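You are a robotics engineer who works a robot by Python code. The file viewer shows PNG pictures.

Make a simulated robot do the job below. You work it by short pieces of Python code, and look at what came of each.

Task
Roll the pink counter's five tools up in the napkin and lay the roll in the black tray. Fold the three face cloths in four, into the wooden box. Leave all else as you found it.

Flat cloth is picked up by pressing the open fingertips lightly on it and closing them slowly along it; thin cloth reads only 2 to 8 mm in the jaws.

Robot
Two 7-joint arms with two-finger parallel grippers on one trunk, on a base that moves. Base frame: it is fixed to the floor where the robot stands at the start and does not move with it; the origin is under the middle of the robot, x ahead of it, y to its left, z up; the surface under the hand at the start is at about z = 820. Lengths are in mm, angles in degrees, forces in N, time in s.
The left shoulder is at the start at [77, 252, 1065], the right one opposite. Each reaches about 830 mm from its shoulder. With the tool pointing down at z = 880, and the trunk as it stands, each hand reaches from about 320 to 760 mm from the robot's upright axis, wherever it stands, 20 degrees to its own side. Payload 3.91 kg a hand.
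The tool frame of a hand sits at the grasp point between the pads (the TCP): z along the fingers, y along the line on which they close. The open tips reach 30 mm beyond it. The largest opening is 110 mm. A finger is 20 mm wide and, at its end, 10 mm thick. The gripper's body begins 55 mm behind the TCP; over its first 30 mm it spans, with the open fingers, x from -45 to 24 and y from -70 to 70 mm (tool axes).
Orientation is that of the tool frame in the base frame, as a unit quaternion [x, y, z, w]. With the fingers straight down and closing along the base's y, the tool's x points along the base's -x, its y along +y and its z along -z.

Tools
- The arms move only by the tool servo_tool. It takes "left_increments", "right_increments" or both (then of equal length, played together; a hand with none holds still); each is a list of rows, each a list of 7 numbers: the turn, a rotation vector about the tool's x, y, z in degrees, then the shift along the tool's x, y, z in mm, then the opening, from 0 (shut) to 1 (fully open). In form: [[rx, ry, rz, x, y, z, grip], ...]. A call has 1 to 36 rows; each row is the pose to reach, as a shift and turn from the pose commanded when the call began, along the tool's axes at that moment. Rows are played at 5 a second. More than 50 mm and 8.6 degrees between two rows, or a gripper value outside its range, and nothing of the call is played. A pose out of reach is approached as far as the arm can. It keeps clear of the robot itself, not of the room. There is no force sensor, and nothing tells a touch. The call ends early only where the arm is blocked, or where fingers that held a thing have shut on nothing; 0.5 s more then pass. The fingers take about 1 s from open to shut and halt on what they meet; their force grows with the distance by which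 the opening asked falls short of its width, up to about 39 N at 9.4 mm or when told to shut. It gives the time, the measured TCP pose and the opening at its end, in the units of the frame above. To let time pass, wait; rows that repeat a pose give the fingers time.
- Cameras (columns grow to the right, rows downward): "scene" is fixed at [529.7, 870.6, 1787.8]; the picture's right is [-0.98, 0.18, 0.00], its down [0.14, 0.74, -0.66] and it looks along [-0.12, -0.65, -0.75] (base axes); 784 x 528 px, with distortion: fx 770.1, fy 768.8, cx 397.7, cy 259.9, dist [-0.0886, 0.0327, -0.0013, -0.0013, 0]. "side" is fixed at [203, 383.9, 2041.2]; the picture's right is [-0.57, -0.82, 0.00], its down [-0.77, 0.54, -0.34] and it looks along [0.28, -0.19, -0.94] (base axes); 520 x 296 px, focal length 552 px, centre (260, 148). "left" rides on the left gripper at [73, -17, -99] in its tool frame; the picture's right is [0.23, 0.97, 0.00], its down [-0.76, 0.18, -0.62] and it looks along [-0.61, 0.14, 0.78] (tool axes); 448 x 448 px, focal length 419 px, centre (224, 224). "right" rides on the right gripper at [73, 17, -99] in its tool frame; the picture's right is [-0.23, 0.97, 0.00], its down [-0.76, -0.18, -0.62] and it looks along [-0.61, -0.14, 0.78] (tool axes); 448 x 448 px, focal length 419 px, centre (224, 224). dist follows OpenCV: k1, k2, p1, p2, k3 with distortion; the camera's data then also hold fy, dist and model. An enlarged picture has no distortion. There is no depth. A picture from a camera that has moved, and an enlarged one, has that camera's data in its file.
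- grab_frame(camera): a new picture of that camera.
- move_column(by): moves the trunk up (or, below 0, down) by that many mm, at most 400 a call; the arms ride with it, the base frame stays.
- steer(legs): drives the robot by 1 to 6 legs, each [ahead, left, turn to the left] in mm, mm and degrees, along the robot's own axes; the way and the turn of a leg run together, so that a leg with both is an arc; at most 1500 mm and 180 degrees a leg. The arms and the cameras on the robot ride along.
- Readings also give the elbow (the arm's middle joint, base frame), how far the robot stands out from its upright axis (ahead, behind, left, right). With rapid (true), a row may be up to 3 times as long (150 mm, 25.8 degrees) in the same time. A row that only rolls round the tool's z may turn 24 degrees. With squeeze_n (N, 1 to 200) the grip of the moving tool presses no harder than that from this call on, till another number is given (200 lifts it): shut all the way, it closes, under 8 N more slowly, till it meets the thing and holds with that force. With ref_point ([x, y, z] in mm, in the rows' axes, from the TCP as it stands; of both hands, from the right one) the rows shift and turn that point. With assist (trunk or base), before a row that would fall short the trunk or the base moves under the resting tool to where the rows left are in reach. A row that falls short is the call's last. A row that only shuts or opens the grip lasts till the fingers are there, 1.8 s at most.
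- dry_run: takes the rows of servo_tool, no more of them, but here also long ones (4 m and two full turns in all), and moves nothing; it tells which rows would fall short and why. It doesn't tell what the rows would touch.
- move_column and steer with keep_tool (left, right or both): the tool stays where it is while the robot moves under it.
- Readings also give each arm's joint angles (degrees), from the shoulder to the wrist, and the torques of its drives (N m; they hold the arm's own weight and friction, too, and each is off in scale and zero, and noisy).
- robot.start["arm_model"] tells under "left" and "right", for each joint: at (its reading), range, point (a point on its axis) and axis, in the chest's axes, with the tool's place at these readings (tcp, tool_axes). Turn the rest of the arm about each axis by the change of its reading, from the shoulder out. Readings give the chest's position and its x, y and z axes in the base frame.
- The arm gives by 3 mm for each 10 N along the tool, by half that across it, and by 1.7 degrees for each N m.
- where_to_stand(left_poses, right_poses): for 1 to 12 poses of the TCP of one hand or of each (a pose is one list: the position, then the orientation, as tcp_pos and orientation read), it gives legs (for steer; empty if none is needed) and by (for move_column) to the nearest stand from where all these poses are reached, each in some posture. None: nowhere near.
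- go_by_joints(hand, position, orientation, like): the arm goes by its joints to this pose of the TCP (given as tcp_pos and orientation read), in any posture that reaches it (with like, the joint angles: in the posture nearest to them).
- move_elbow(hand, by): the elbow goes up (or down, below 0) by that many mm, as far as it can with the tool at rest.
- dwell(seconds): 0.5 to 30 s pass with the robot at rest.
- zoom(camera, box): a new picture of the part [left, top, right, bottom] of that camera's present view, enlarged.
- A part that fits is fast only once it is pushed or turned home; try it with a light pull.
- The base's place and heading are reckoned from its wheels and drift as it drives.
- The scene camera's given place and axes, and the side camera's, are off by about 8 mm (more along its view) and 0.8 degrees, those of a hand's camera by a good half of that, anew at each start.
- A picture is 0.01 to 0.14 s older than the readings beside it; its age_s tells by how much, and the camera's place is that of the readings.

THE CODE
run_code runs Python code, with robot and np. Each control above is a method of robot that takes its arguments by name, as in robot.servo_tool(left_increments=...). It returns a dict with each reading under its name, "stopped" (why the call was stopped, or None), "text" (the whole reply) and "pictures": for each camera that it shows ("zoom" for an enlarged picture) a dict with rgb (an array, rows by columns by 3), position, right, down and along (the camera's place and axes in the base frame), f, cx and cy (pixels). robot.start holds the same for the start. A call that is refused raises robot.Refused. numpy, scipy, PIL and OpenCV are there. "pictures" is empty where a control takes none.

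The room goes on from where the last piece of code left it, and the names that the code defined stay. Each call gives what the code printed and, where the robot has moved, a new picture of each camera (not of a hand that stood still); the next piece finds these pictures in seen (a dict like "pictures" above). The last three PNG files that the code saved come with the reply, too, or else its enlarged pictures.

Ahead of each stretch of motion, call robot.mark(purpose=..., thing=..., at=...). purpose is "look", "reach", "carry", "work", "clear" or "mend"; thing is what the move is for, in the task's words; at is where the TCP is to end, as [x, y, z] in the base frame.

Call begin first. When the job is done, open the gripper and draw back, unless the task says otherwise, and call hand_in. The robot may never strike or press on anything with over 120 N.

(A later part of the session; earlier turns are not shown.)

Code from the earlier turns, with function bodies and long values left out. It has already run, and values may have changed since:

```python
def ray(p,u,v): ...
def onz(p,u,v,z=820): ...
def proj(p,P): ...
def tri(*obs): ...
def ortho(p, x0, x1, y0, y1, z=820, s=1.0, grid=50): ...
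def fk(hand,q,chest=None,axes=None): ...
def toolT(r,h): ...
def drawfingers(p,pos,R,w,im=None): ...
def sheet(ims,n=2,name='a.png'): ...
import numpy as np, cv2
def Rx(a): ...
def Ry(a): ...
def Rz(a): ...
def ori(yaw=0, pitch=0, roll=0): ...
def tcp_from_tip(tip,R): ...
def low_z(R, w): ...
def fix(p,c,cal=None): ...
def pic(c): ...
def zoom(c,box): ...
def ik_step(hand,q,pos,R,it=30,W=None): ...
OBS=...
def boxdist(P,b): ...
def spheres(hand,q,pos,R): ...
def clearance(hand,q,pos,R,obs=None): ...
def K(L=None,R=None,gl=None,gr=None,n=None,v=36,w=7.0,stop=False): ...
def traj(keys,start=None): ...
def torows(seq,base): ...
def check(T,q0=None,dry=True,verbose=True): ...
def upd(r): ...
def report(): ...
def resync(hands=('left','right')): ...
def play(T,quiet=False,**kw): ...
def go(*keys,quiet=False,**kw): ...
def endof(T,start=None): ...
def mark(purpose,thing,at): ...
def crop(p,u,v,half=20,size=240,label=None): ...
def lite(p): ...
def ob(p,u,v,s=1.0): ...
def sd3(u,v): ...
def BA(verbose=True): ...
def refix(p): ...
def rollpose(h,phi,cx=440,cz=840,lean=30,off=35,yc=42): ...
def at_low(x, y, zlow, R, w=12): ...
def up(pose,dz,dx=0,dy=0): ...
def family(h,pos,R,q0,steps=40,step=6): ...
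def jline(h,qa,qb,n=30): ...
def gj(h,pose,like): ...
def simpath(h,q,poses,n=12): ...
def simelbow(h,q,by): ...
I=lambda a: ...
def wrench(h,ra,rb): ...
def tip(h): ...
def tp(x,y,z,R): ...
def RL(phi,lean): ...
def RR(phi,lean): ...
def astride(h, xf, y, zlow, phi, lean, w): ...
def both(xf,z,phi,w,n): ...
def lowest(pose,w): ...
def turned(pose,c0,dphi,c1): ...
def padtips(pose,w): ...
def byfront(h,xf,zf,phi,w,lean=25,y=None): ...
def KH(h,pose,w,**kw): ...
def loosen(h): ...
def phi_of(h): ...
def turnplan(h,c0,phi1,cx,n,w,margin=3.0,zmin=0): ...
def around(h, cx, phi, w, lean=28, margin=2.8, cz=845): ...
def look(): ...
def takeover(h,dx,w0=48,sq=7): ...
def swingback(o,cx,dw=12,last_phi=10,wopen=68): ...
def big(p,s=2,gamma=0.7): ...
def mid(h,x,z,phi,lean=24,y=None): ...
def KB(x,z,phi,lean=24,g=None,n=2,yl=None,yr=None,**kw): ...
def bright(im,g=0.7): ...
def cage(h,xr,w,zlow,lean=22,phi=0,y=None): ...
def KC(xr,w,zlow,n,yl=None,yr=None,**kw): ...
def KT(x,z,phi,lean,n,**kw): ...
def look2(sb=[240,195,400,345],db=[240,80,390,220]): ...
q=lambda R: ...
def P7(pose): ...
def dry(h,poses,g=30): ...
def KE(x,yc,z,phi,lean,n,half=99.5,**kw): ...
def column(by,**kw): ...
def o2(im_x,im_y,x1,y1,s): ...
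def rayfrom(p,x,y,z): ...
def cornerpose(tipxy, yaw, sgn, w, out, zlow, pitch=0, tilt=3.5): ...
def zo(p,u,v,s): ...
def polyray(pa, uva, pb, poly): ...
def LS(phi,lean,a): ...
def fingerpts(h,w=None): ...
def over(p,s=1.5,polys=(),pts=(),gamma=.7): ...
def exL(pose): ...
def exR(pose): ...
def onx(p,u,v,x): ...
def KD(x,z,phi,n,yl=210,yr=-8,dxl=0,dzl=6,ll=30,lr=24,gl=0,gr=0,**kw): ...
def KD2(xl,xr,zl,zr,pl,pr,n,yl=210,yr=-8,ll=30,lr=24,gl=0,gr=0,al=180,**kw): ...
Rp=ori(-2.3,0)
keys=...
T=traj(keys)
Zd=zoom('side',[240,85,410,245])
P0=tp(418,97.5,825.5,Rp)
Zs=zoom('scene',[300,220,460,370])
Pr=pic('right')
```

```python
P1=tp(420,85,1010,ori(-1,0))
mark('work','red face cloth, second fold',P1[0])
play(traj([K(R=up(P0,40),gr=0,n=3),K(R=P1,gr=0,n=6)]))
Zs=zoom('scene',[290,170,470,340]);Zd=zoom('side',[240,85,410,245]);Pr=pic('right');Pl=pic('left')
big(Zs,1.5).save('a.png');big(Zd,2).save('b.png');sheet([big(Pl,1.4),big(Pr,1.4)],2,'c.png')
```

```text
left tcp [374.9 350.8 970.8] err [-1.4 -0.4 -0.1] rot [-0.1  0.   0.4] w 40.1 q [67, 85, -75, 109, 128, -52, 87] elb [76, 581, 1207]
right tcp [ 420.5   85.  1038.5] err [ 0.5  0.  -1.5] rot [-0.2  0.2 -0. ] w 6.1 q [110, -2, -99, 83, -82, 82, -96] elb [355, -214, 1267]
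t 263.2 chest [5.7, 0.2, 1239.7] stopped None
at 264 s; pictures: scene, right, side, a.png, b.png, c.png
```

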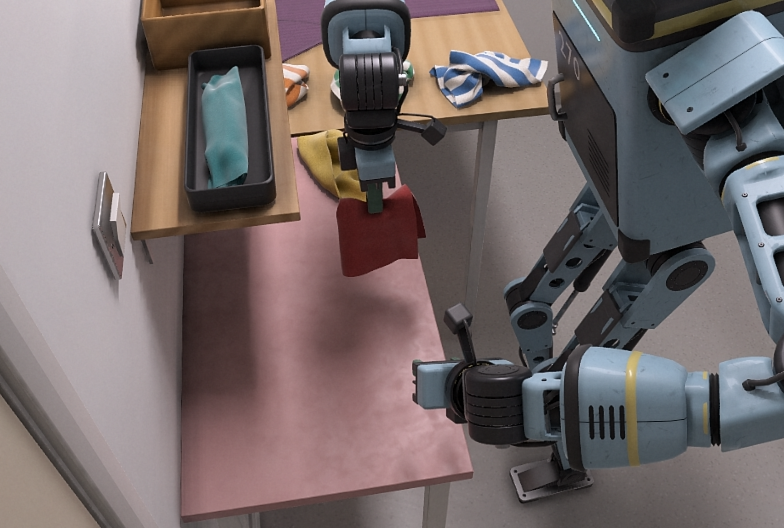

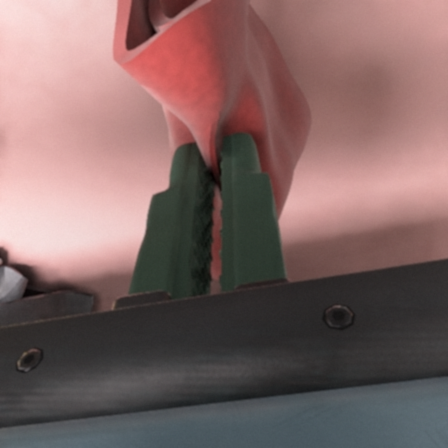

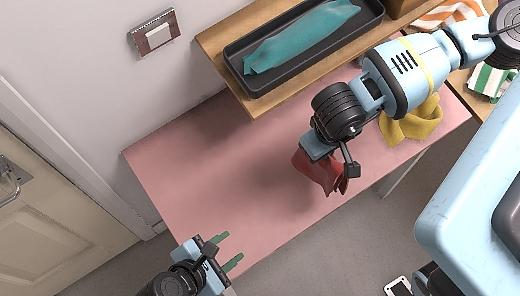

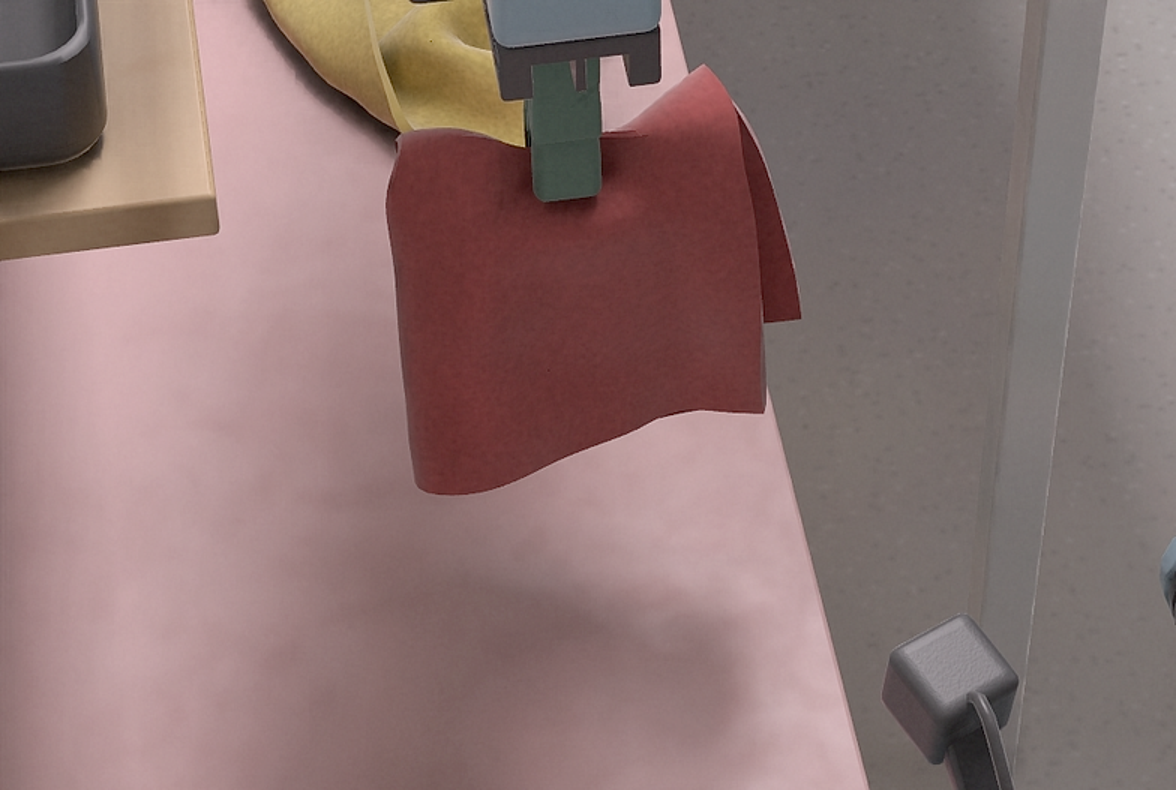

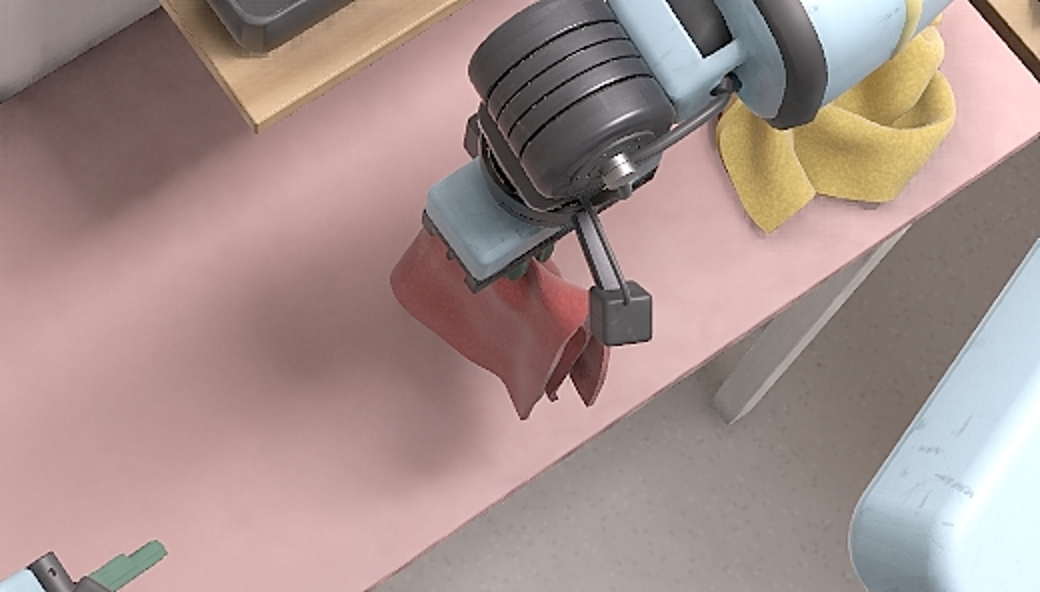

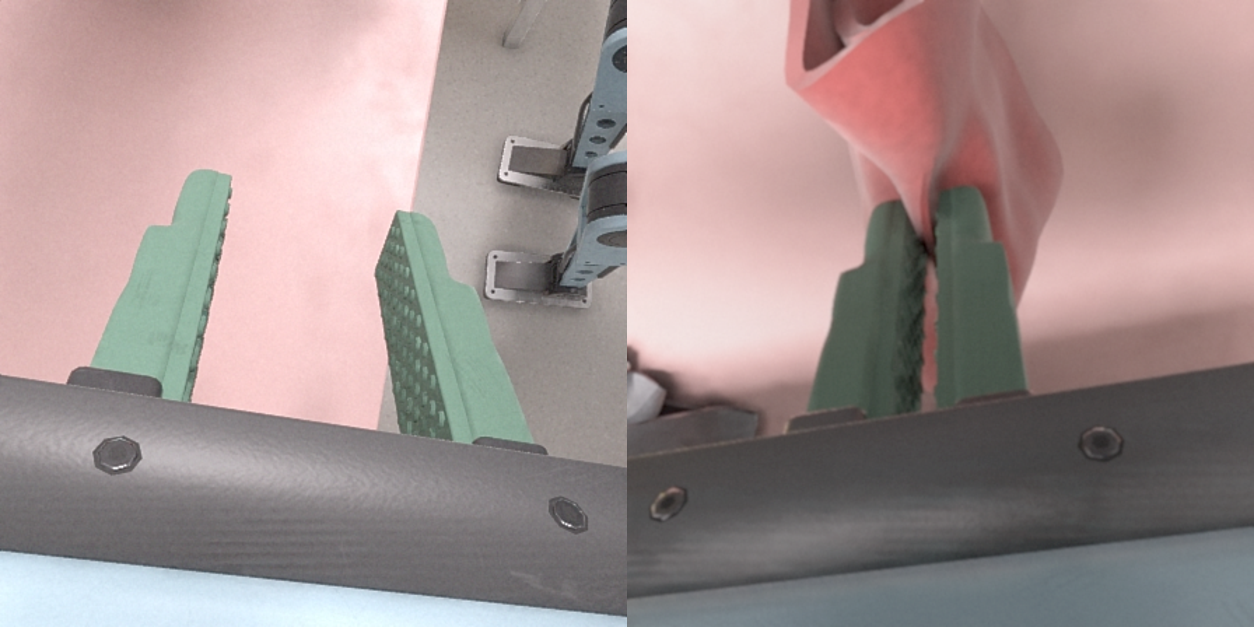

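```python
def RB(lean,pitch=0,yaw=0): return Rx(lean)@ori(yaw,pitch)
print(RB(15)[:,2],RB(0,15)[:,2])
def boxkeys(dz=0,xb=635,dy=0):
    return [K(R=tp(428,15,1170,RB(0,4)),gr=0,n=5),K(R=tp(480,-65,1290,RB(0,14)),gr=0,n=5),K(R=tp(595,-115,1300,RB(4,12)),gr=0,n=4),
        K(R=tp(xb,-160,1275,RB(8,4)),gr=0,n=3),K(R=tp(xb,-205,1235,RB(15,0)),gr=0,n=3)],\
        [K(R=tp(xb,-235+dy,1182+dz*.5,RB(18)),gr=0,n=3),K(R=tp(xb,-258+dy,1145+dz,RB(17)),gr=0,n=3),K(R=tp(xb,-287+dy,1134+dz,RB(12)),gr=0,n=4)]
a,b=boxkeys(); T=traj(a+b); check(T)
print(OBS)
```

```text
[ 0.   0.3 -1. ] [ 0.3  0.  -1. ]
right 30 rows; ikerr 6.5 q [112, 25, -83, 37, -82, 100, -166] elbow [335, -367, 1285] {'wall': (49, 'wrist', 20), 'box': (15, 'body', 29)}
dry: right hand would fall short: row 17, 18, 19 (row 17: the arm is stretched; short by 15.0 mm and 2.0 degrees; another posture of the arm reaches the last pose; with assist the robot looks for a place from which the rows are in reach)
{'shelf': ([525, -520, 1085], [740, 181, 1107]), 'wall': ([734, -2000, 0], [900, 2000, 2500]), 'counter': ([338, -322, 795], [738, 422, 820]), 'tray': ([552, -141, 1105], [664, 168, 1148]), 'box': ([541, -340, 1105], [721, -161, 1195])}
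at 265 s; pictures: scene, side
```

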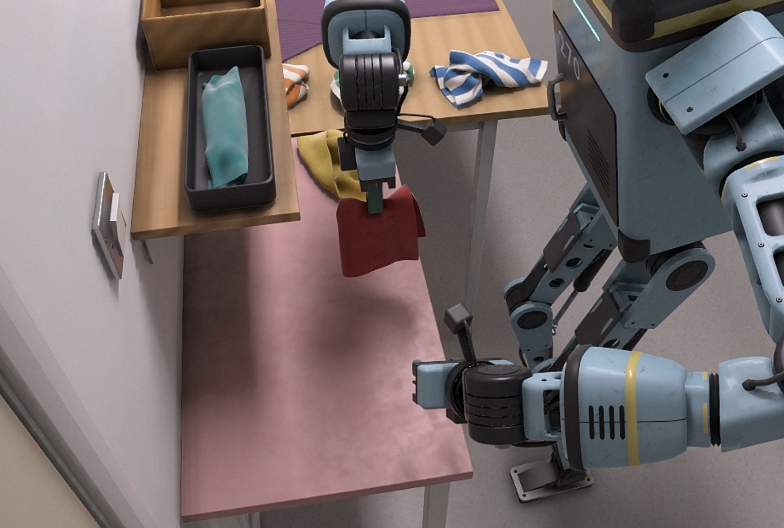

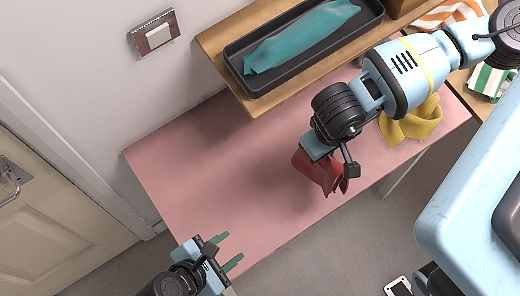

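```python
def boxkeys(dz=0,xb=633,dy=0):
    return [K(R=tp(428,15,1170,RB(0,6)),gr=0,n=5),K(R=tp(476,-65,1290,RB(0,16)),gr=0,n=5),K(R=tp(575,-115,1298,RB(4,16)),gr=0,n=4),
        K(R=tp(xb-13,-160,1272,RB(8,13,-2)),gr=0,n=3),K(R=tp(xb-7,-205,1232,RB(15,9,-3)),gr=0,n=3)],\
        [K(R=tp(xb-3,-235+dy,1182+dz*.5,RB(18,5,-3)),gr=0,n=3),K(R=tp(xb,-258+dy,1145+dz,RB(17,3,-3)),gr=0,n=3),K(R=tp(xb,-287+dy,1134+dz,RB(12,3,-3)),gr=0,n=4)]
a,b=boxkeys(); T=traj(a+b); check(T); check(traj(a))
```

```text
right 30 rows; ikerr 0.1 q [114, 30, -88, 46, -78, 95, -158] elbow [324, -390, 1289] {'wall': (59, 'body', 29), 'box': (13, 'body', 25)}
dry: every row is in reach
right 20 rows; ikerr 0.0 q [122, 25, -85, 51, -76, 95, -146] elbow [323, -366, 1335] {}
dry: every row is in reach
at 265 s; pictures: scene, side
```

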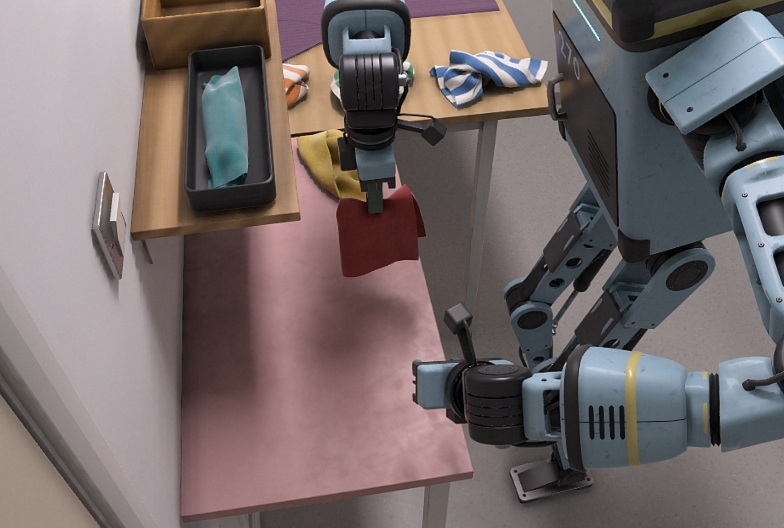

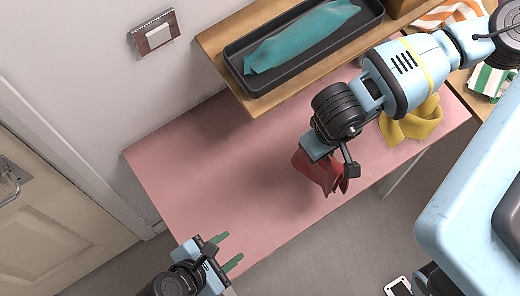

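```python
mark('carry','red face cloth',traj(a)['right'][-1][0])
play(traj(a))
Zs=zoom('scene',[120,0,320,130]);Zd=zoom('side',[330,0,470,80]);Pr=pic('right')
def boxpolys():
    return [[(548,-168,z),(713,-168,z),(713,-333,z),(548,-333,z)] for z in (1194,1112)]
over(Zs,1.3,boxpolys()).save('a.png');over(Zd,2,boxpolys()).save('b.png');over(Pr,2,boxpolys()).save('c.png')
```

```text
left tcp [374.9 350.6 970.7] err [-1.4 -0.6 -0.2] rot [-0.1  0.   0.4] w 40.1 q [67, 85, -75, 109, 128, -52, 87] elb [76, 581, 1207]
right tcp [ 621.4 -212.2 1259. ] err [ 0.1  0.2 -1.7] rot [ 0.1 -0.3  0.1] w 6.1 q [120, 25, -83, 52, -78, 96, -146] elb [324, -367, 1330]
t 269.7 chest [5.4, -0.0, 1240.2] stopped None
at 270 s; pictures: scene, right, side, a.png, b.png, c.png
```

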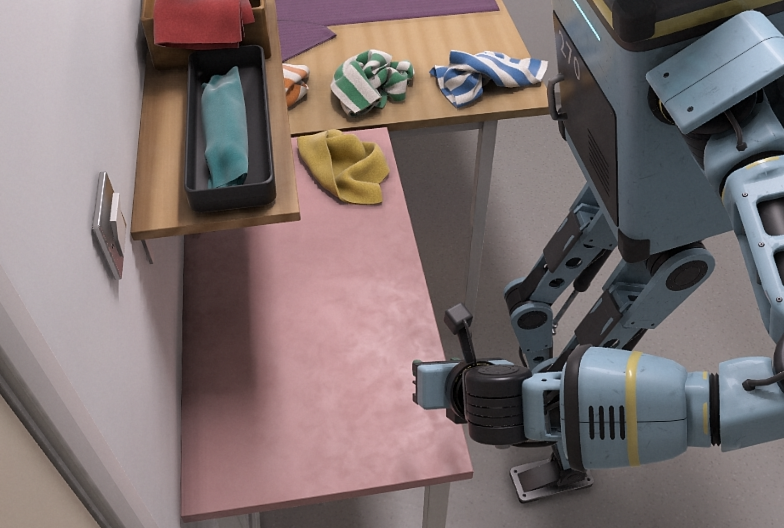

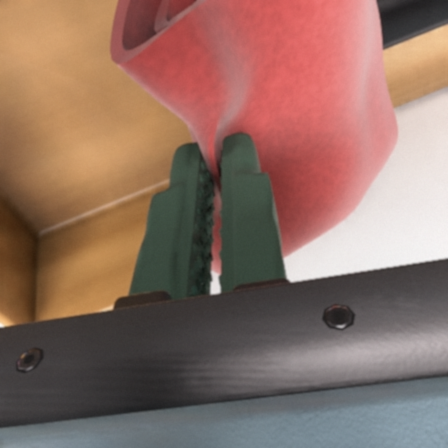

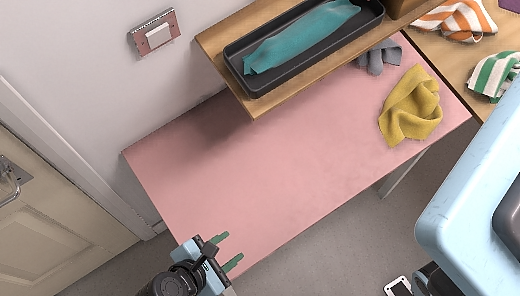

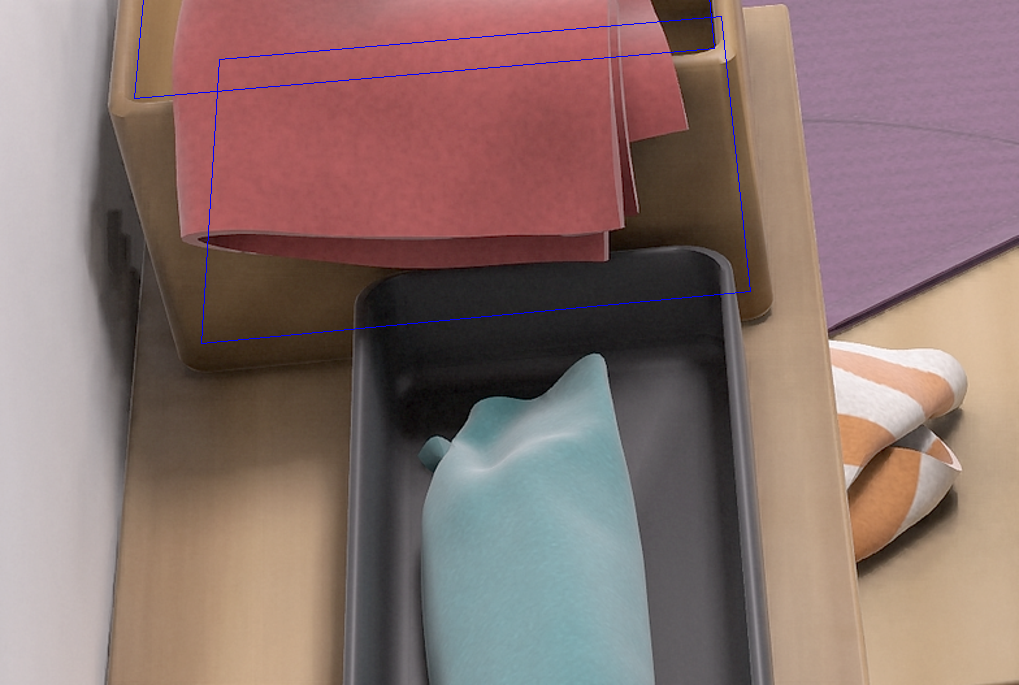

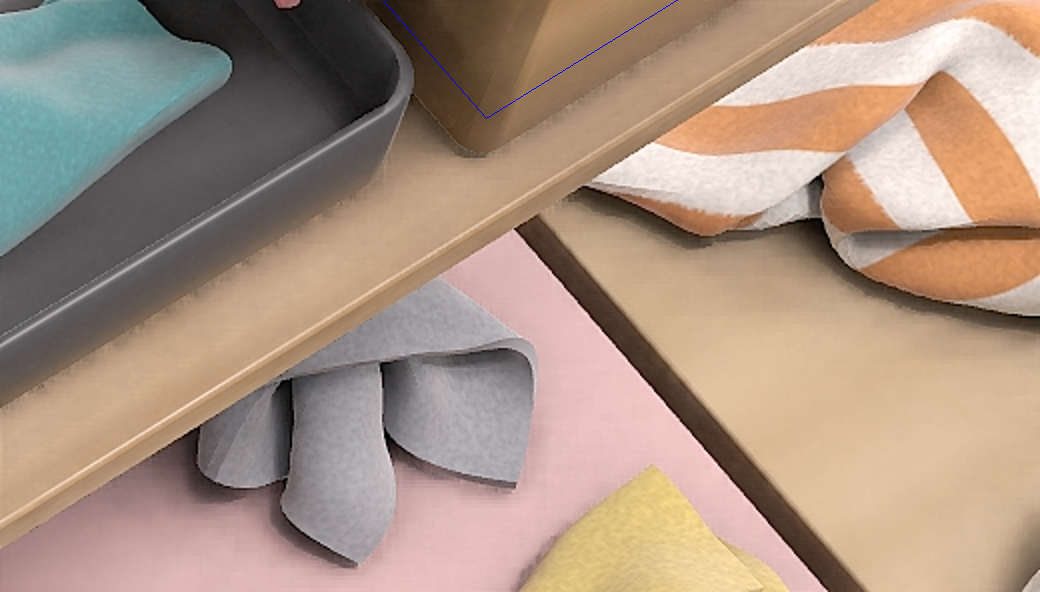

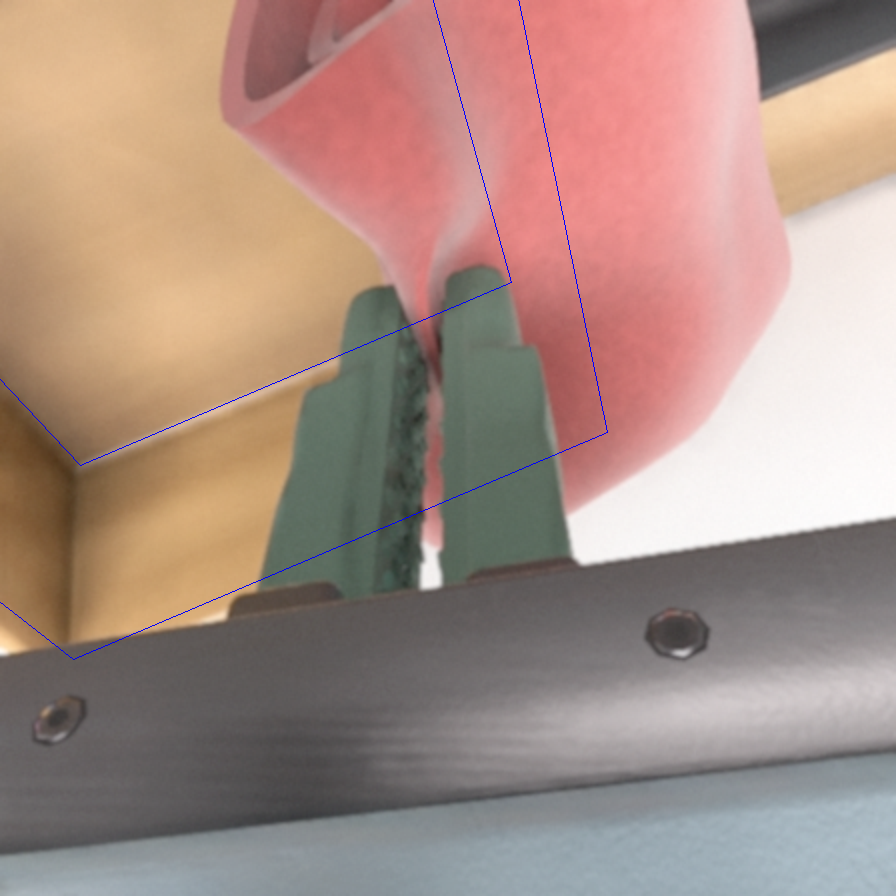

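```python
a,b=boxkeys(xb=630)
T=traj(b); mark('carry','red face cloth',T['right'][-1][0])
play(T)
Zs=zoom('scene',[120,0,320,130]);Pr=pic('right')
over(Zs,1.0,boxpolys()).save('a.png');over(Pr,2,boxpolys()).save('c.png')
```

```text
left tcp [374.7 351.2 970.4] err [-1.6 -0.  -0.5] rot [-0.1  0.   0.5] w 40.1 q [67, 85, -75, 109, 128, -52, 87] elb [76, 581, 1207]
right tcp [ 628.1 -292.3 1164.2] err [-0.3  0.8  0.9] rot [ 0.1 -0.3  0.2] w 6.1 q [114, 31, -88, 48, -78, 94, -158] elb [322, -396, 1289]
t 272.5 chest [5.5, 0.7, 1239.6] stopped None
at 273 s; pictures: scene, right, side, a.png, c.png
```

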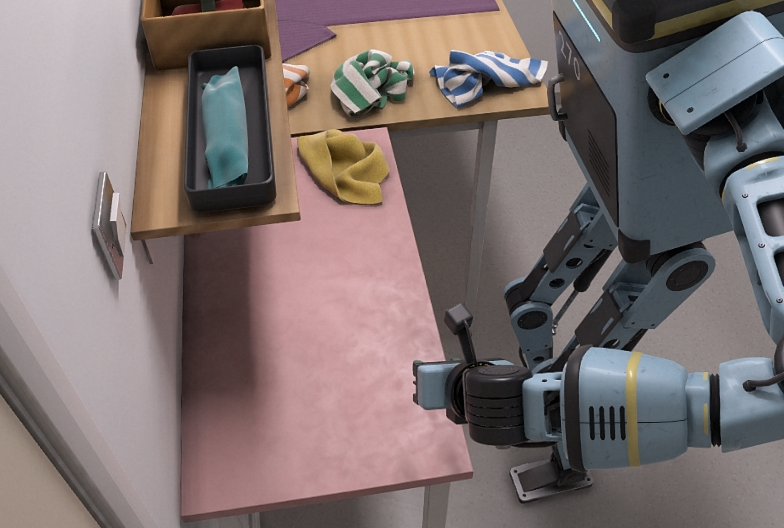

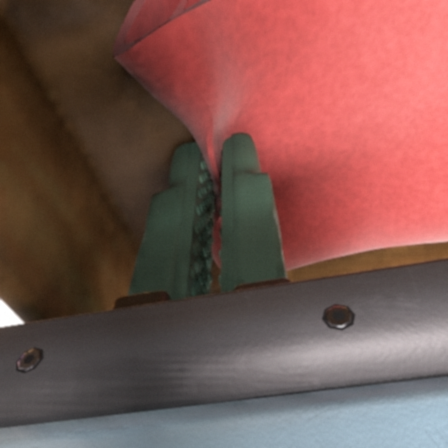

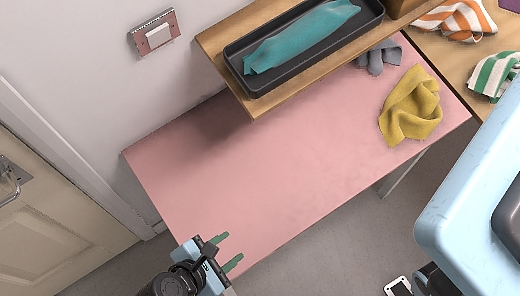

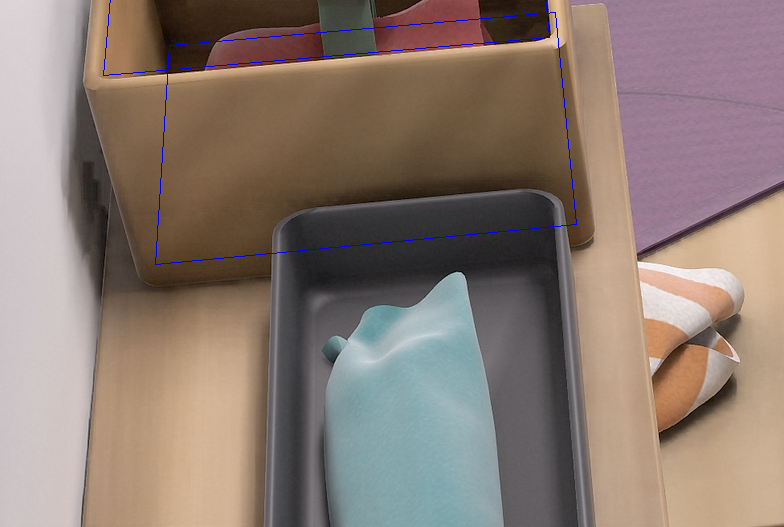

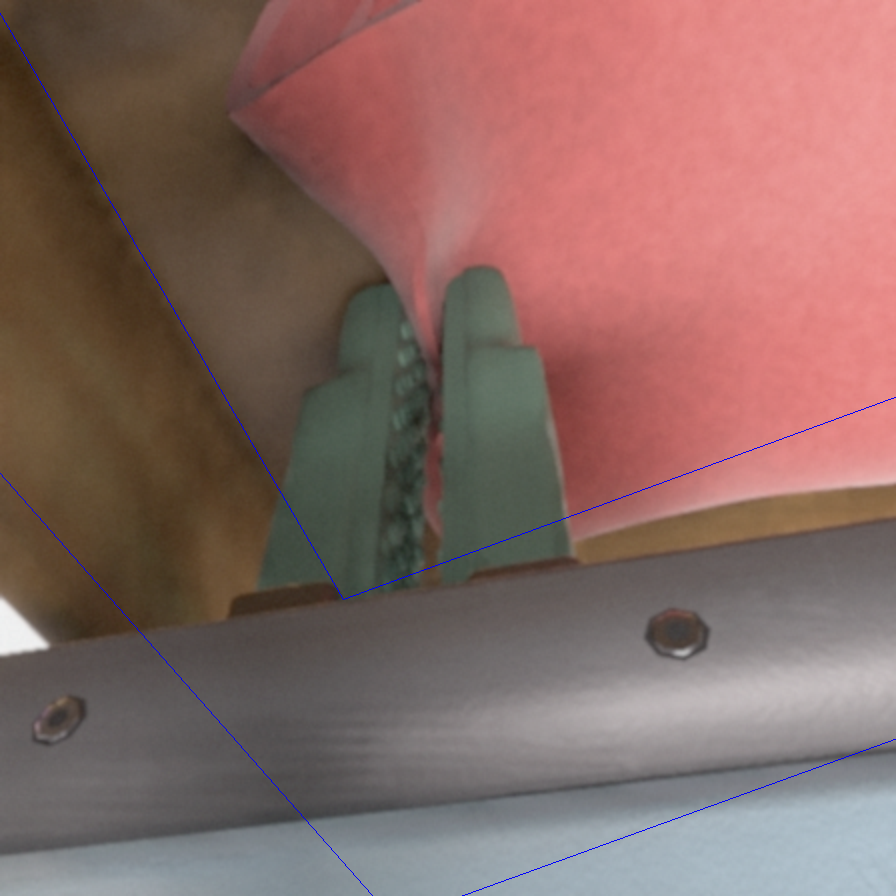

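```python
loosen('right')
keys=[K(R=tp(630,-286,1136,RB(11,3,-3)),gr=20,n=2),K(R=tp(630,-290,1172,RB(6,3,-3)),gr=22,n=3),K(R=tp(615,-275,1235,RB(2,5,-3)),gr=30,n=3),K(R=tp(555,-255,1265,RB(0,2,-6)),gr=50,n=3)]
T=traj(keys); check(T)
mark('clear','red face cloth',T['right'][-1][0]); play(T)
Zs=zoom('scene',[120,0,320,130]);Pr=pic('right')
over(Zs,1.0,boxpolys()).save('a.png');over(Pr,2,boxpolys()).save('c.png')
Ys=zoom('scene',[285,115,405,215]);Yd=zoom('side',[345,30,455,155])
sheet([big(Ys,1),big(Yd,1.8)],2,'b.png')
```

```text
right 11 rows; ikerr 0.1 q [131, 30, -93, 62, -75, 108, -140] elbow [295, -392, 1372] {'box': (18, 'body', 0)}
dry: every row is in reach
left tcp [374.9 350.7 970.4] err [-1.4 -0.5 -0.5] rot [-0.2  0.1  0.4] w 40.1 q [67, 85, -75, 109, 128, -52, 87] elb [76, 581, 1207]
right tcp [ 553.4 -255.3 1294.5] err [-0.6 -0.4 -0.5] rot [-0.1 -0.3  0. ] w 50.0 q [132, 30, -96, 63, -74, 107, -140] elb [293, -394, 1376]
t 275.2 chest [6.0, 0.2, 1239.4] stopped None
at 275 s; pictures: scene, right, side, a.png, c.png, b.png
```

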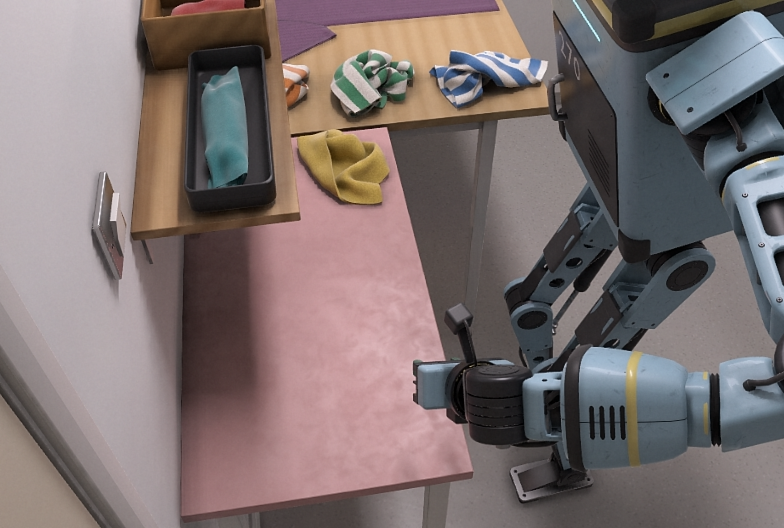

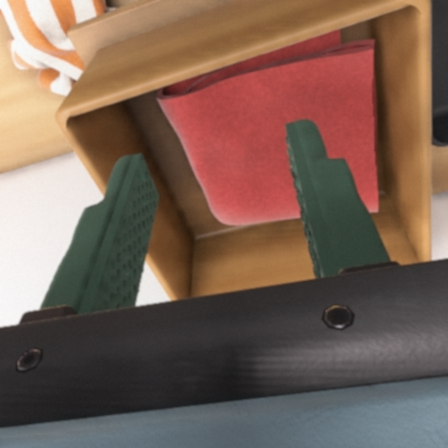

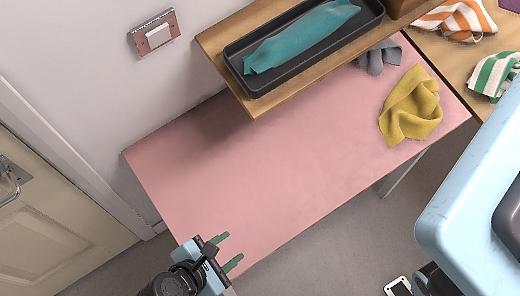

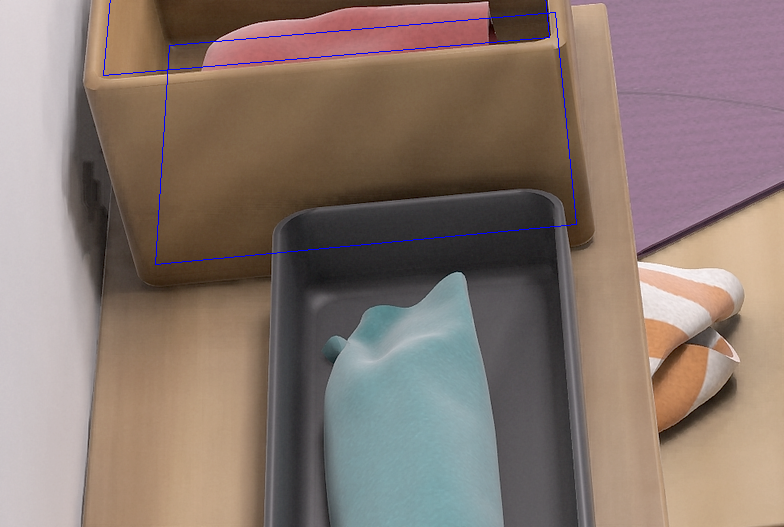

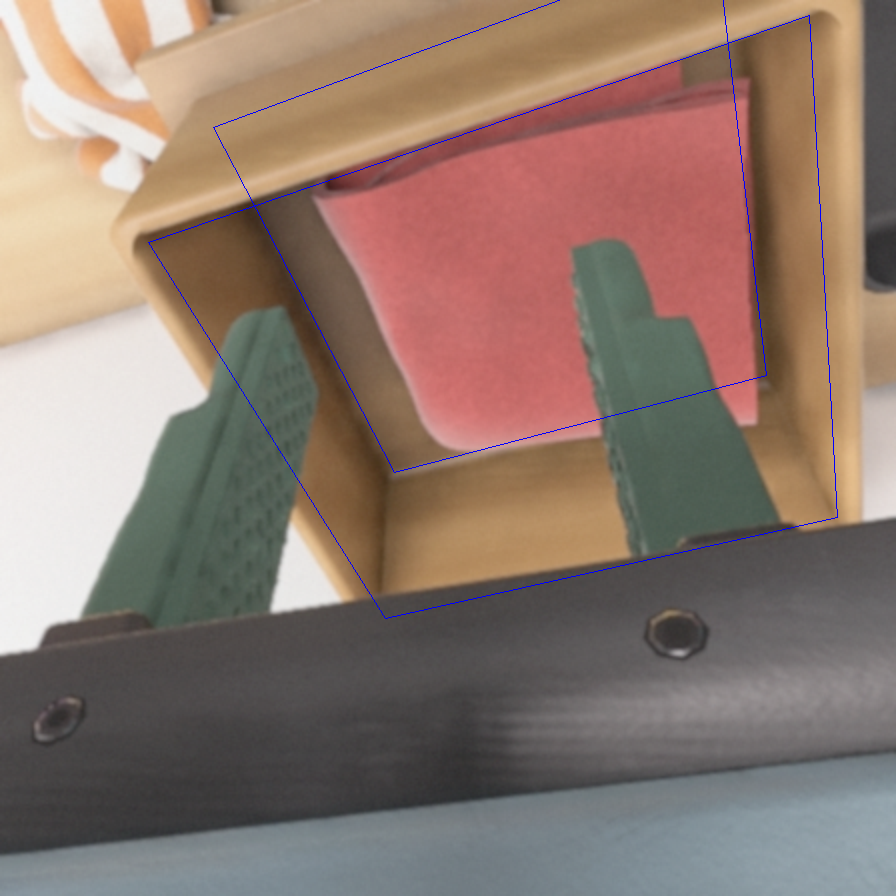

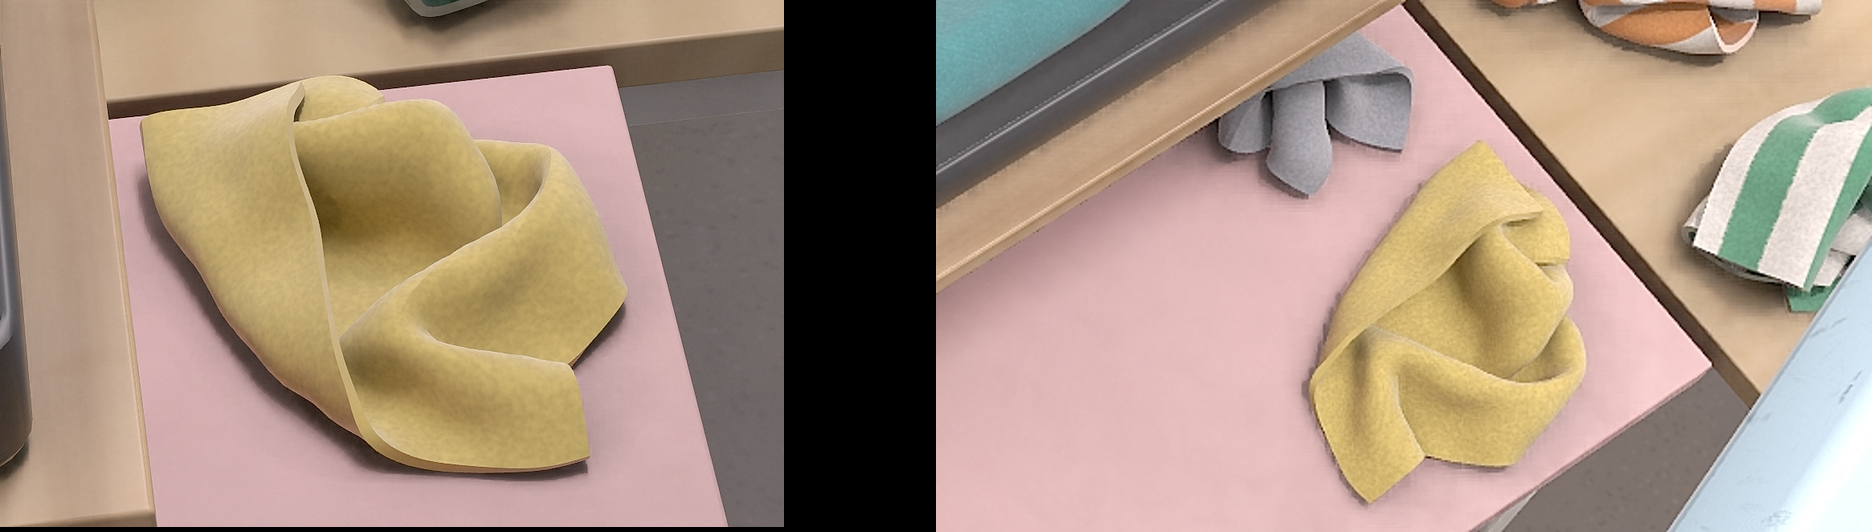

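```python
Zb=zoom('right',[40,0,448,310])
ortho(Zb,530,740,-350,-150,1128,4,grid=25).save('a.png')
sheet([ortho(Yd,330,620,-340,-70,826,3),ortho(Ys,330,620,-340,-70,826,3)],2,'b.png')
print('corner A',tri(zo(Ys,589,458,1),zo(Yd,1368-936,502,1.8)))
print('corner B',tri(zo(Ys,303,84,1),zo(Yd,1543-936,212,1.8)))
print('corner C',tri(zo(Ys,626,288,1),zo(Yd,1510-936,465,1.8)))
print('D',tri(zo(Ys,570,366,1),zo(Yd,1424-936,456,1.8)))
big(Yd,3.2).save('c.png')
```

```text
corner A (array([ 380.4, -106.8,  825.2]), [0.4, 0.4])
corner B (array([ 456.1, -283. ,  856.2]), [0.9, 0.9])
corner C (array([ 353.8, -183.7,  829.9]), [1.6, 1.6])
D (array([ 381.9, -145. ,  833.5]), [0.7, 0.7])
at 275 s; pictures: a.png, b.png, c.png
```

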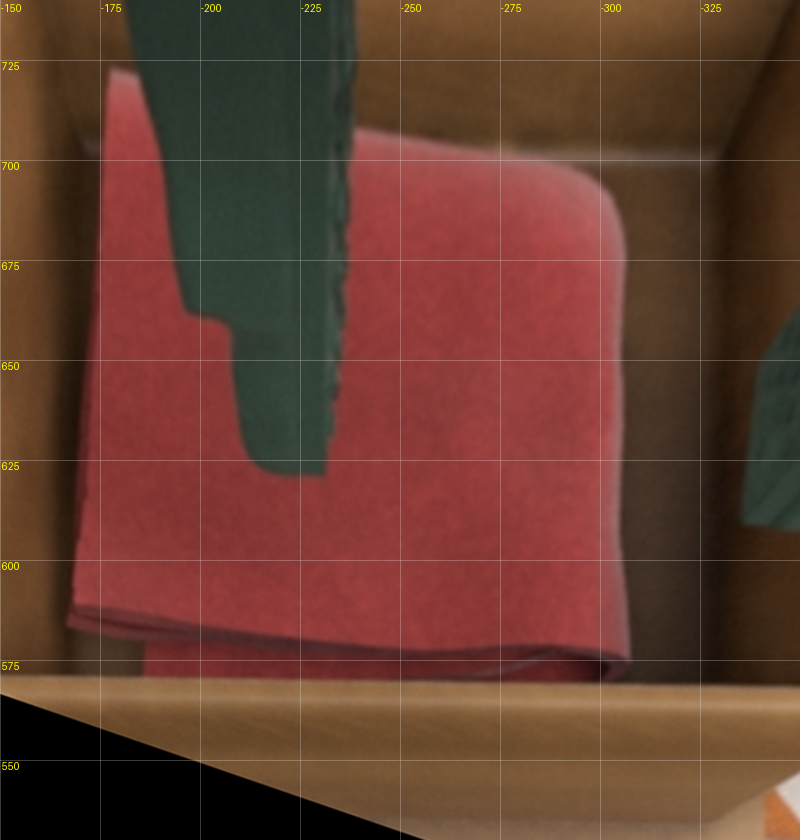

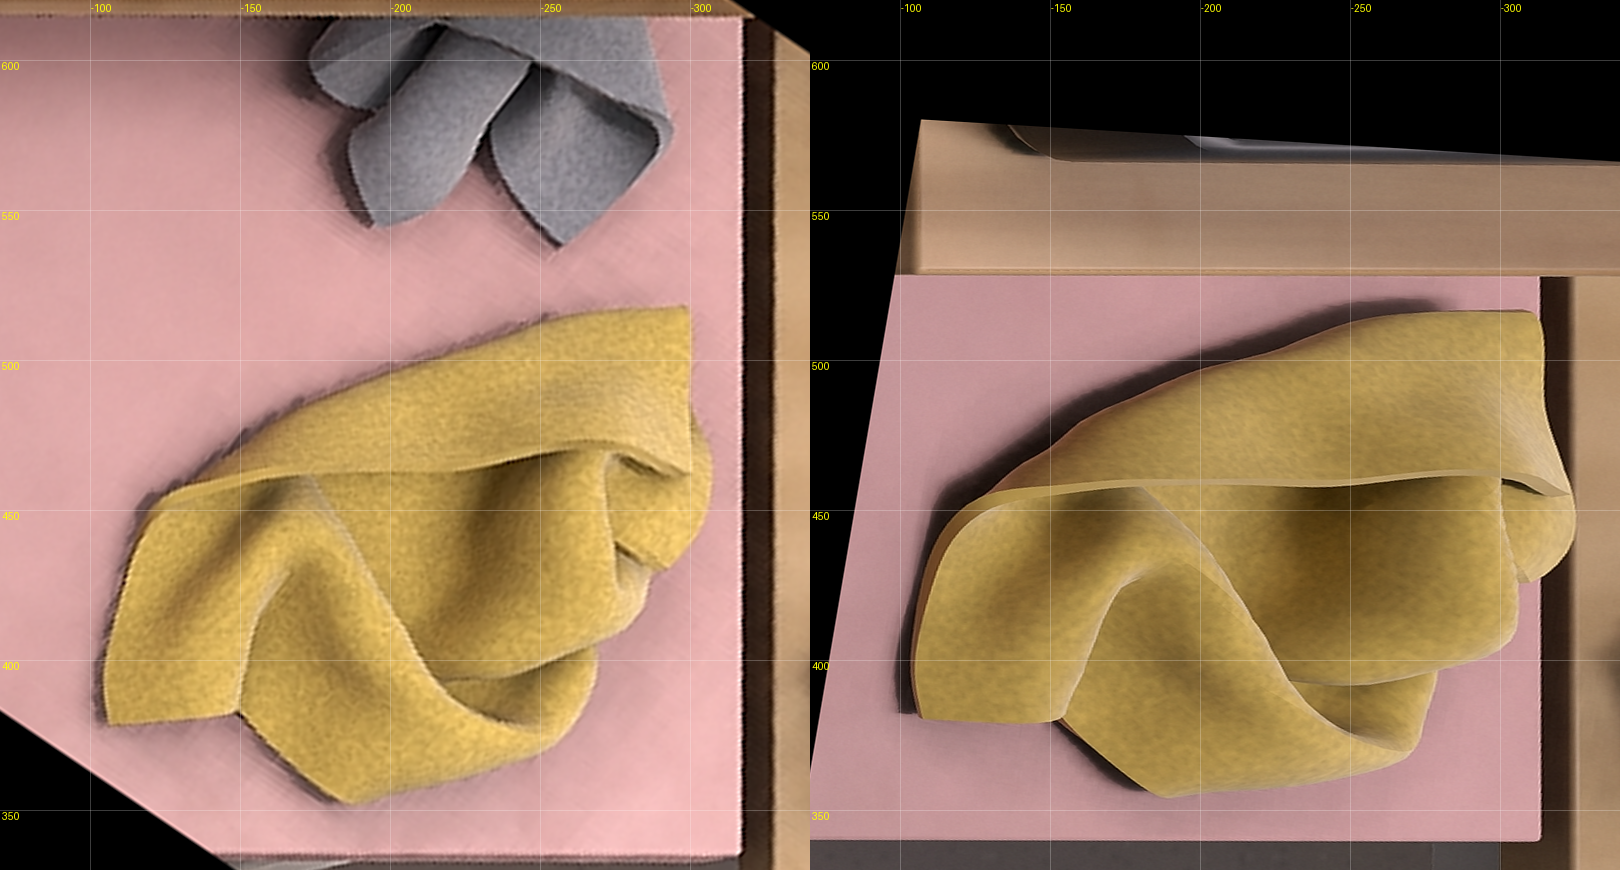

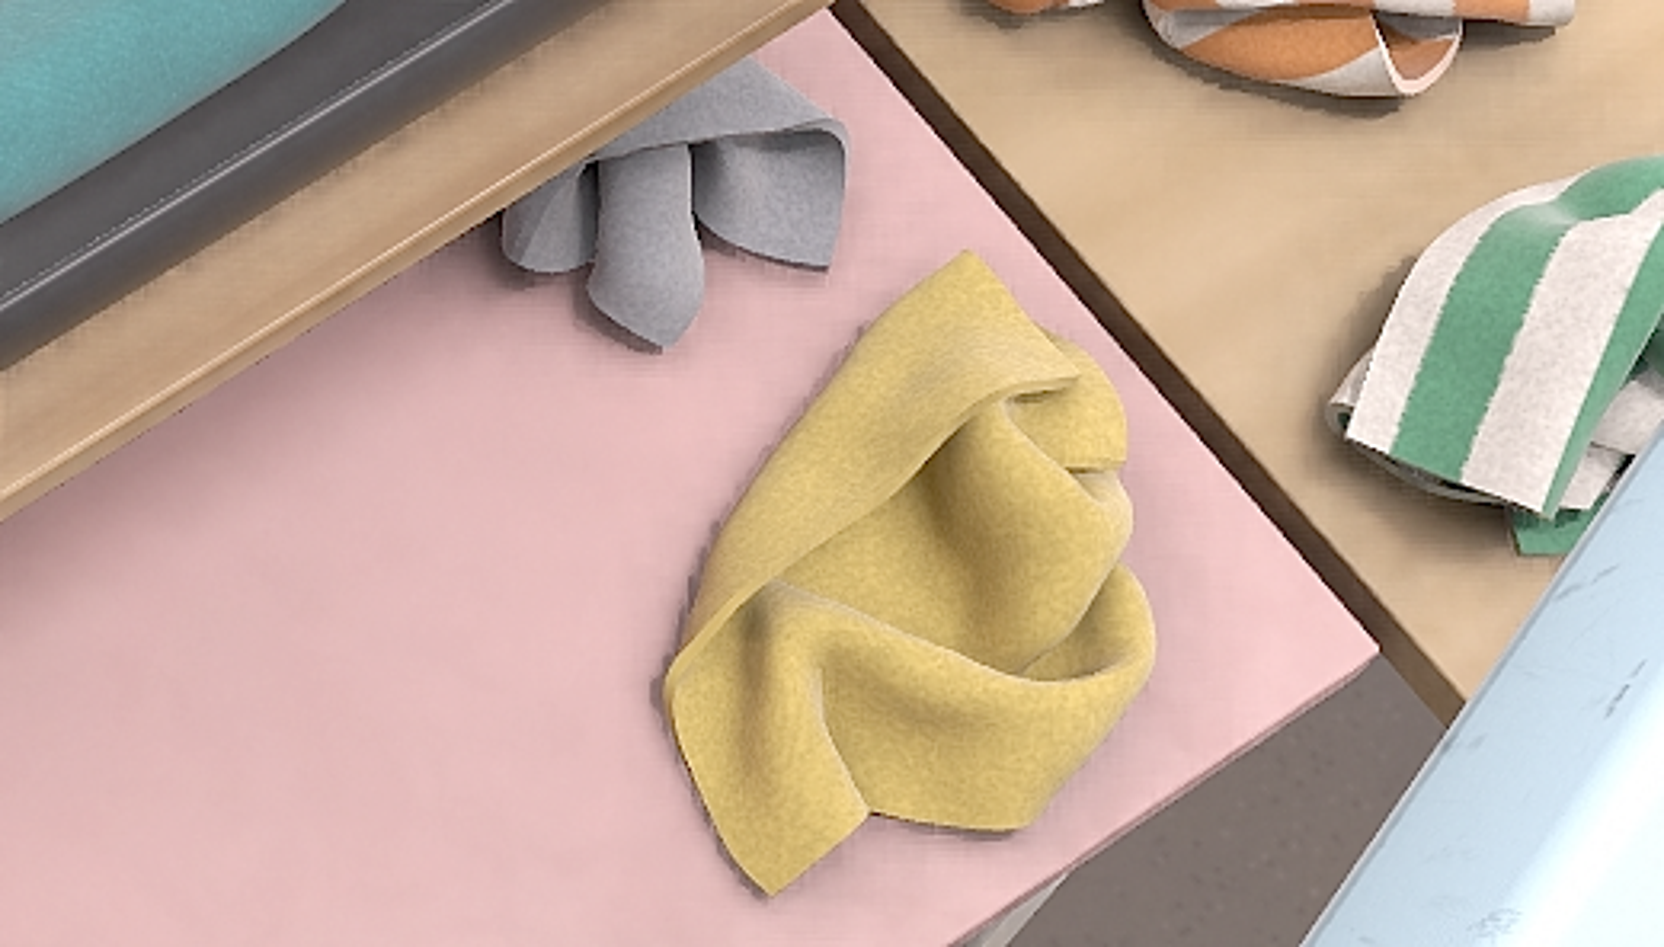

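```python
PA=cornerpose((380.4,-106.8),45,-1,32,3,819.3)
print(PA[0],PA[1][:,2])
keys=[K(L=tp(385,130,925,LS(-5,22,160)),R=tp(450,-290,1245,ori(-35,8)),gl=36,gr=48,n=7),
      K(L=up(PA,45),R=tp(410,-330,1130,Ry(-6)@ori(-80,-28)),gl=32,gr=45,n=9)]
T=traj(keys+[K(L=PA,gl=32,n=3)]); check(T)
```

```text
[ 388.3 -114.7  850.7] [ 0. -0. -1.]
left 20 rows; ikerr 0.2 q [80, -5, -97, 76, 66, -78, 130] elbow [326, 191, 1102] {}
right 20 rows; ikerr 0.0 q [127, 75, -102, 106, -58, 83, -69] elbow [134, -565, 1275] {}
dry: every row is in reach
at 275 s; pictures: scene, side
```

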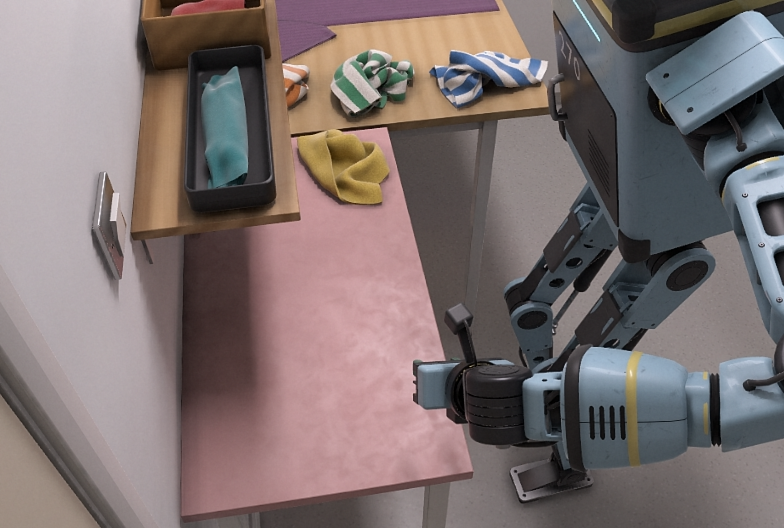

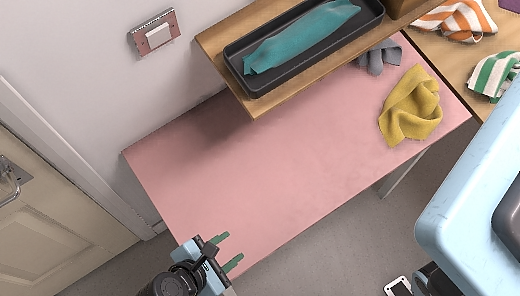

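```python
mark('reach','yellow face cloth, first corner',PA[0])
play(traj(keys))
Pl=pic('left'); Ys=zoom('scene',[305,135,425,235])
Fp=lambda pose,w:[[pose[0]+pose[1]@np.array(v,float) for v in [[-10,s*w/2,30],[10,s*w/2,30],[10,s*(w/2+8),30],[-10,s*(w/2+8),30]]] for s in(-1,1)]
over(Pl,2,Fp(PA,32)+list(fingerpts('left')),[(380.4,-106.8,825)]).save('a.png'); over(Ys,1.2,Fp(PA,32)+list(fingerpts('left')),[(380.4,-106.8,825)]).save('b.png')
```

```text
left tcp [ 389.2 -115.3  895.4] err [ 0.9 -0.6 -0.3] rot [-0.2  0.2  0.3] w 34.3 q [85, -5, -95, 80, 70, -81, 132] elb [336, 196, 1127]
right tcp [ 410.3 -343.1 1155.1] err [ 0.6  0.8 -1.5] rot [-0.1 -0.3 -0.1] w 44.2 q [125, 75, -100, 107, -59, 83, -69] elb [134, -566, 1273]
t 278.9 chest [5.8, 0.6, 1239.8] stopped None
at 279 s; pictures: scene, right, left, side, a.png, b.png
```

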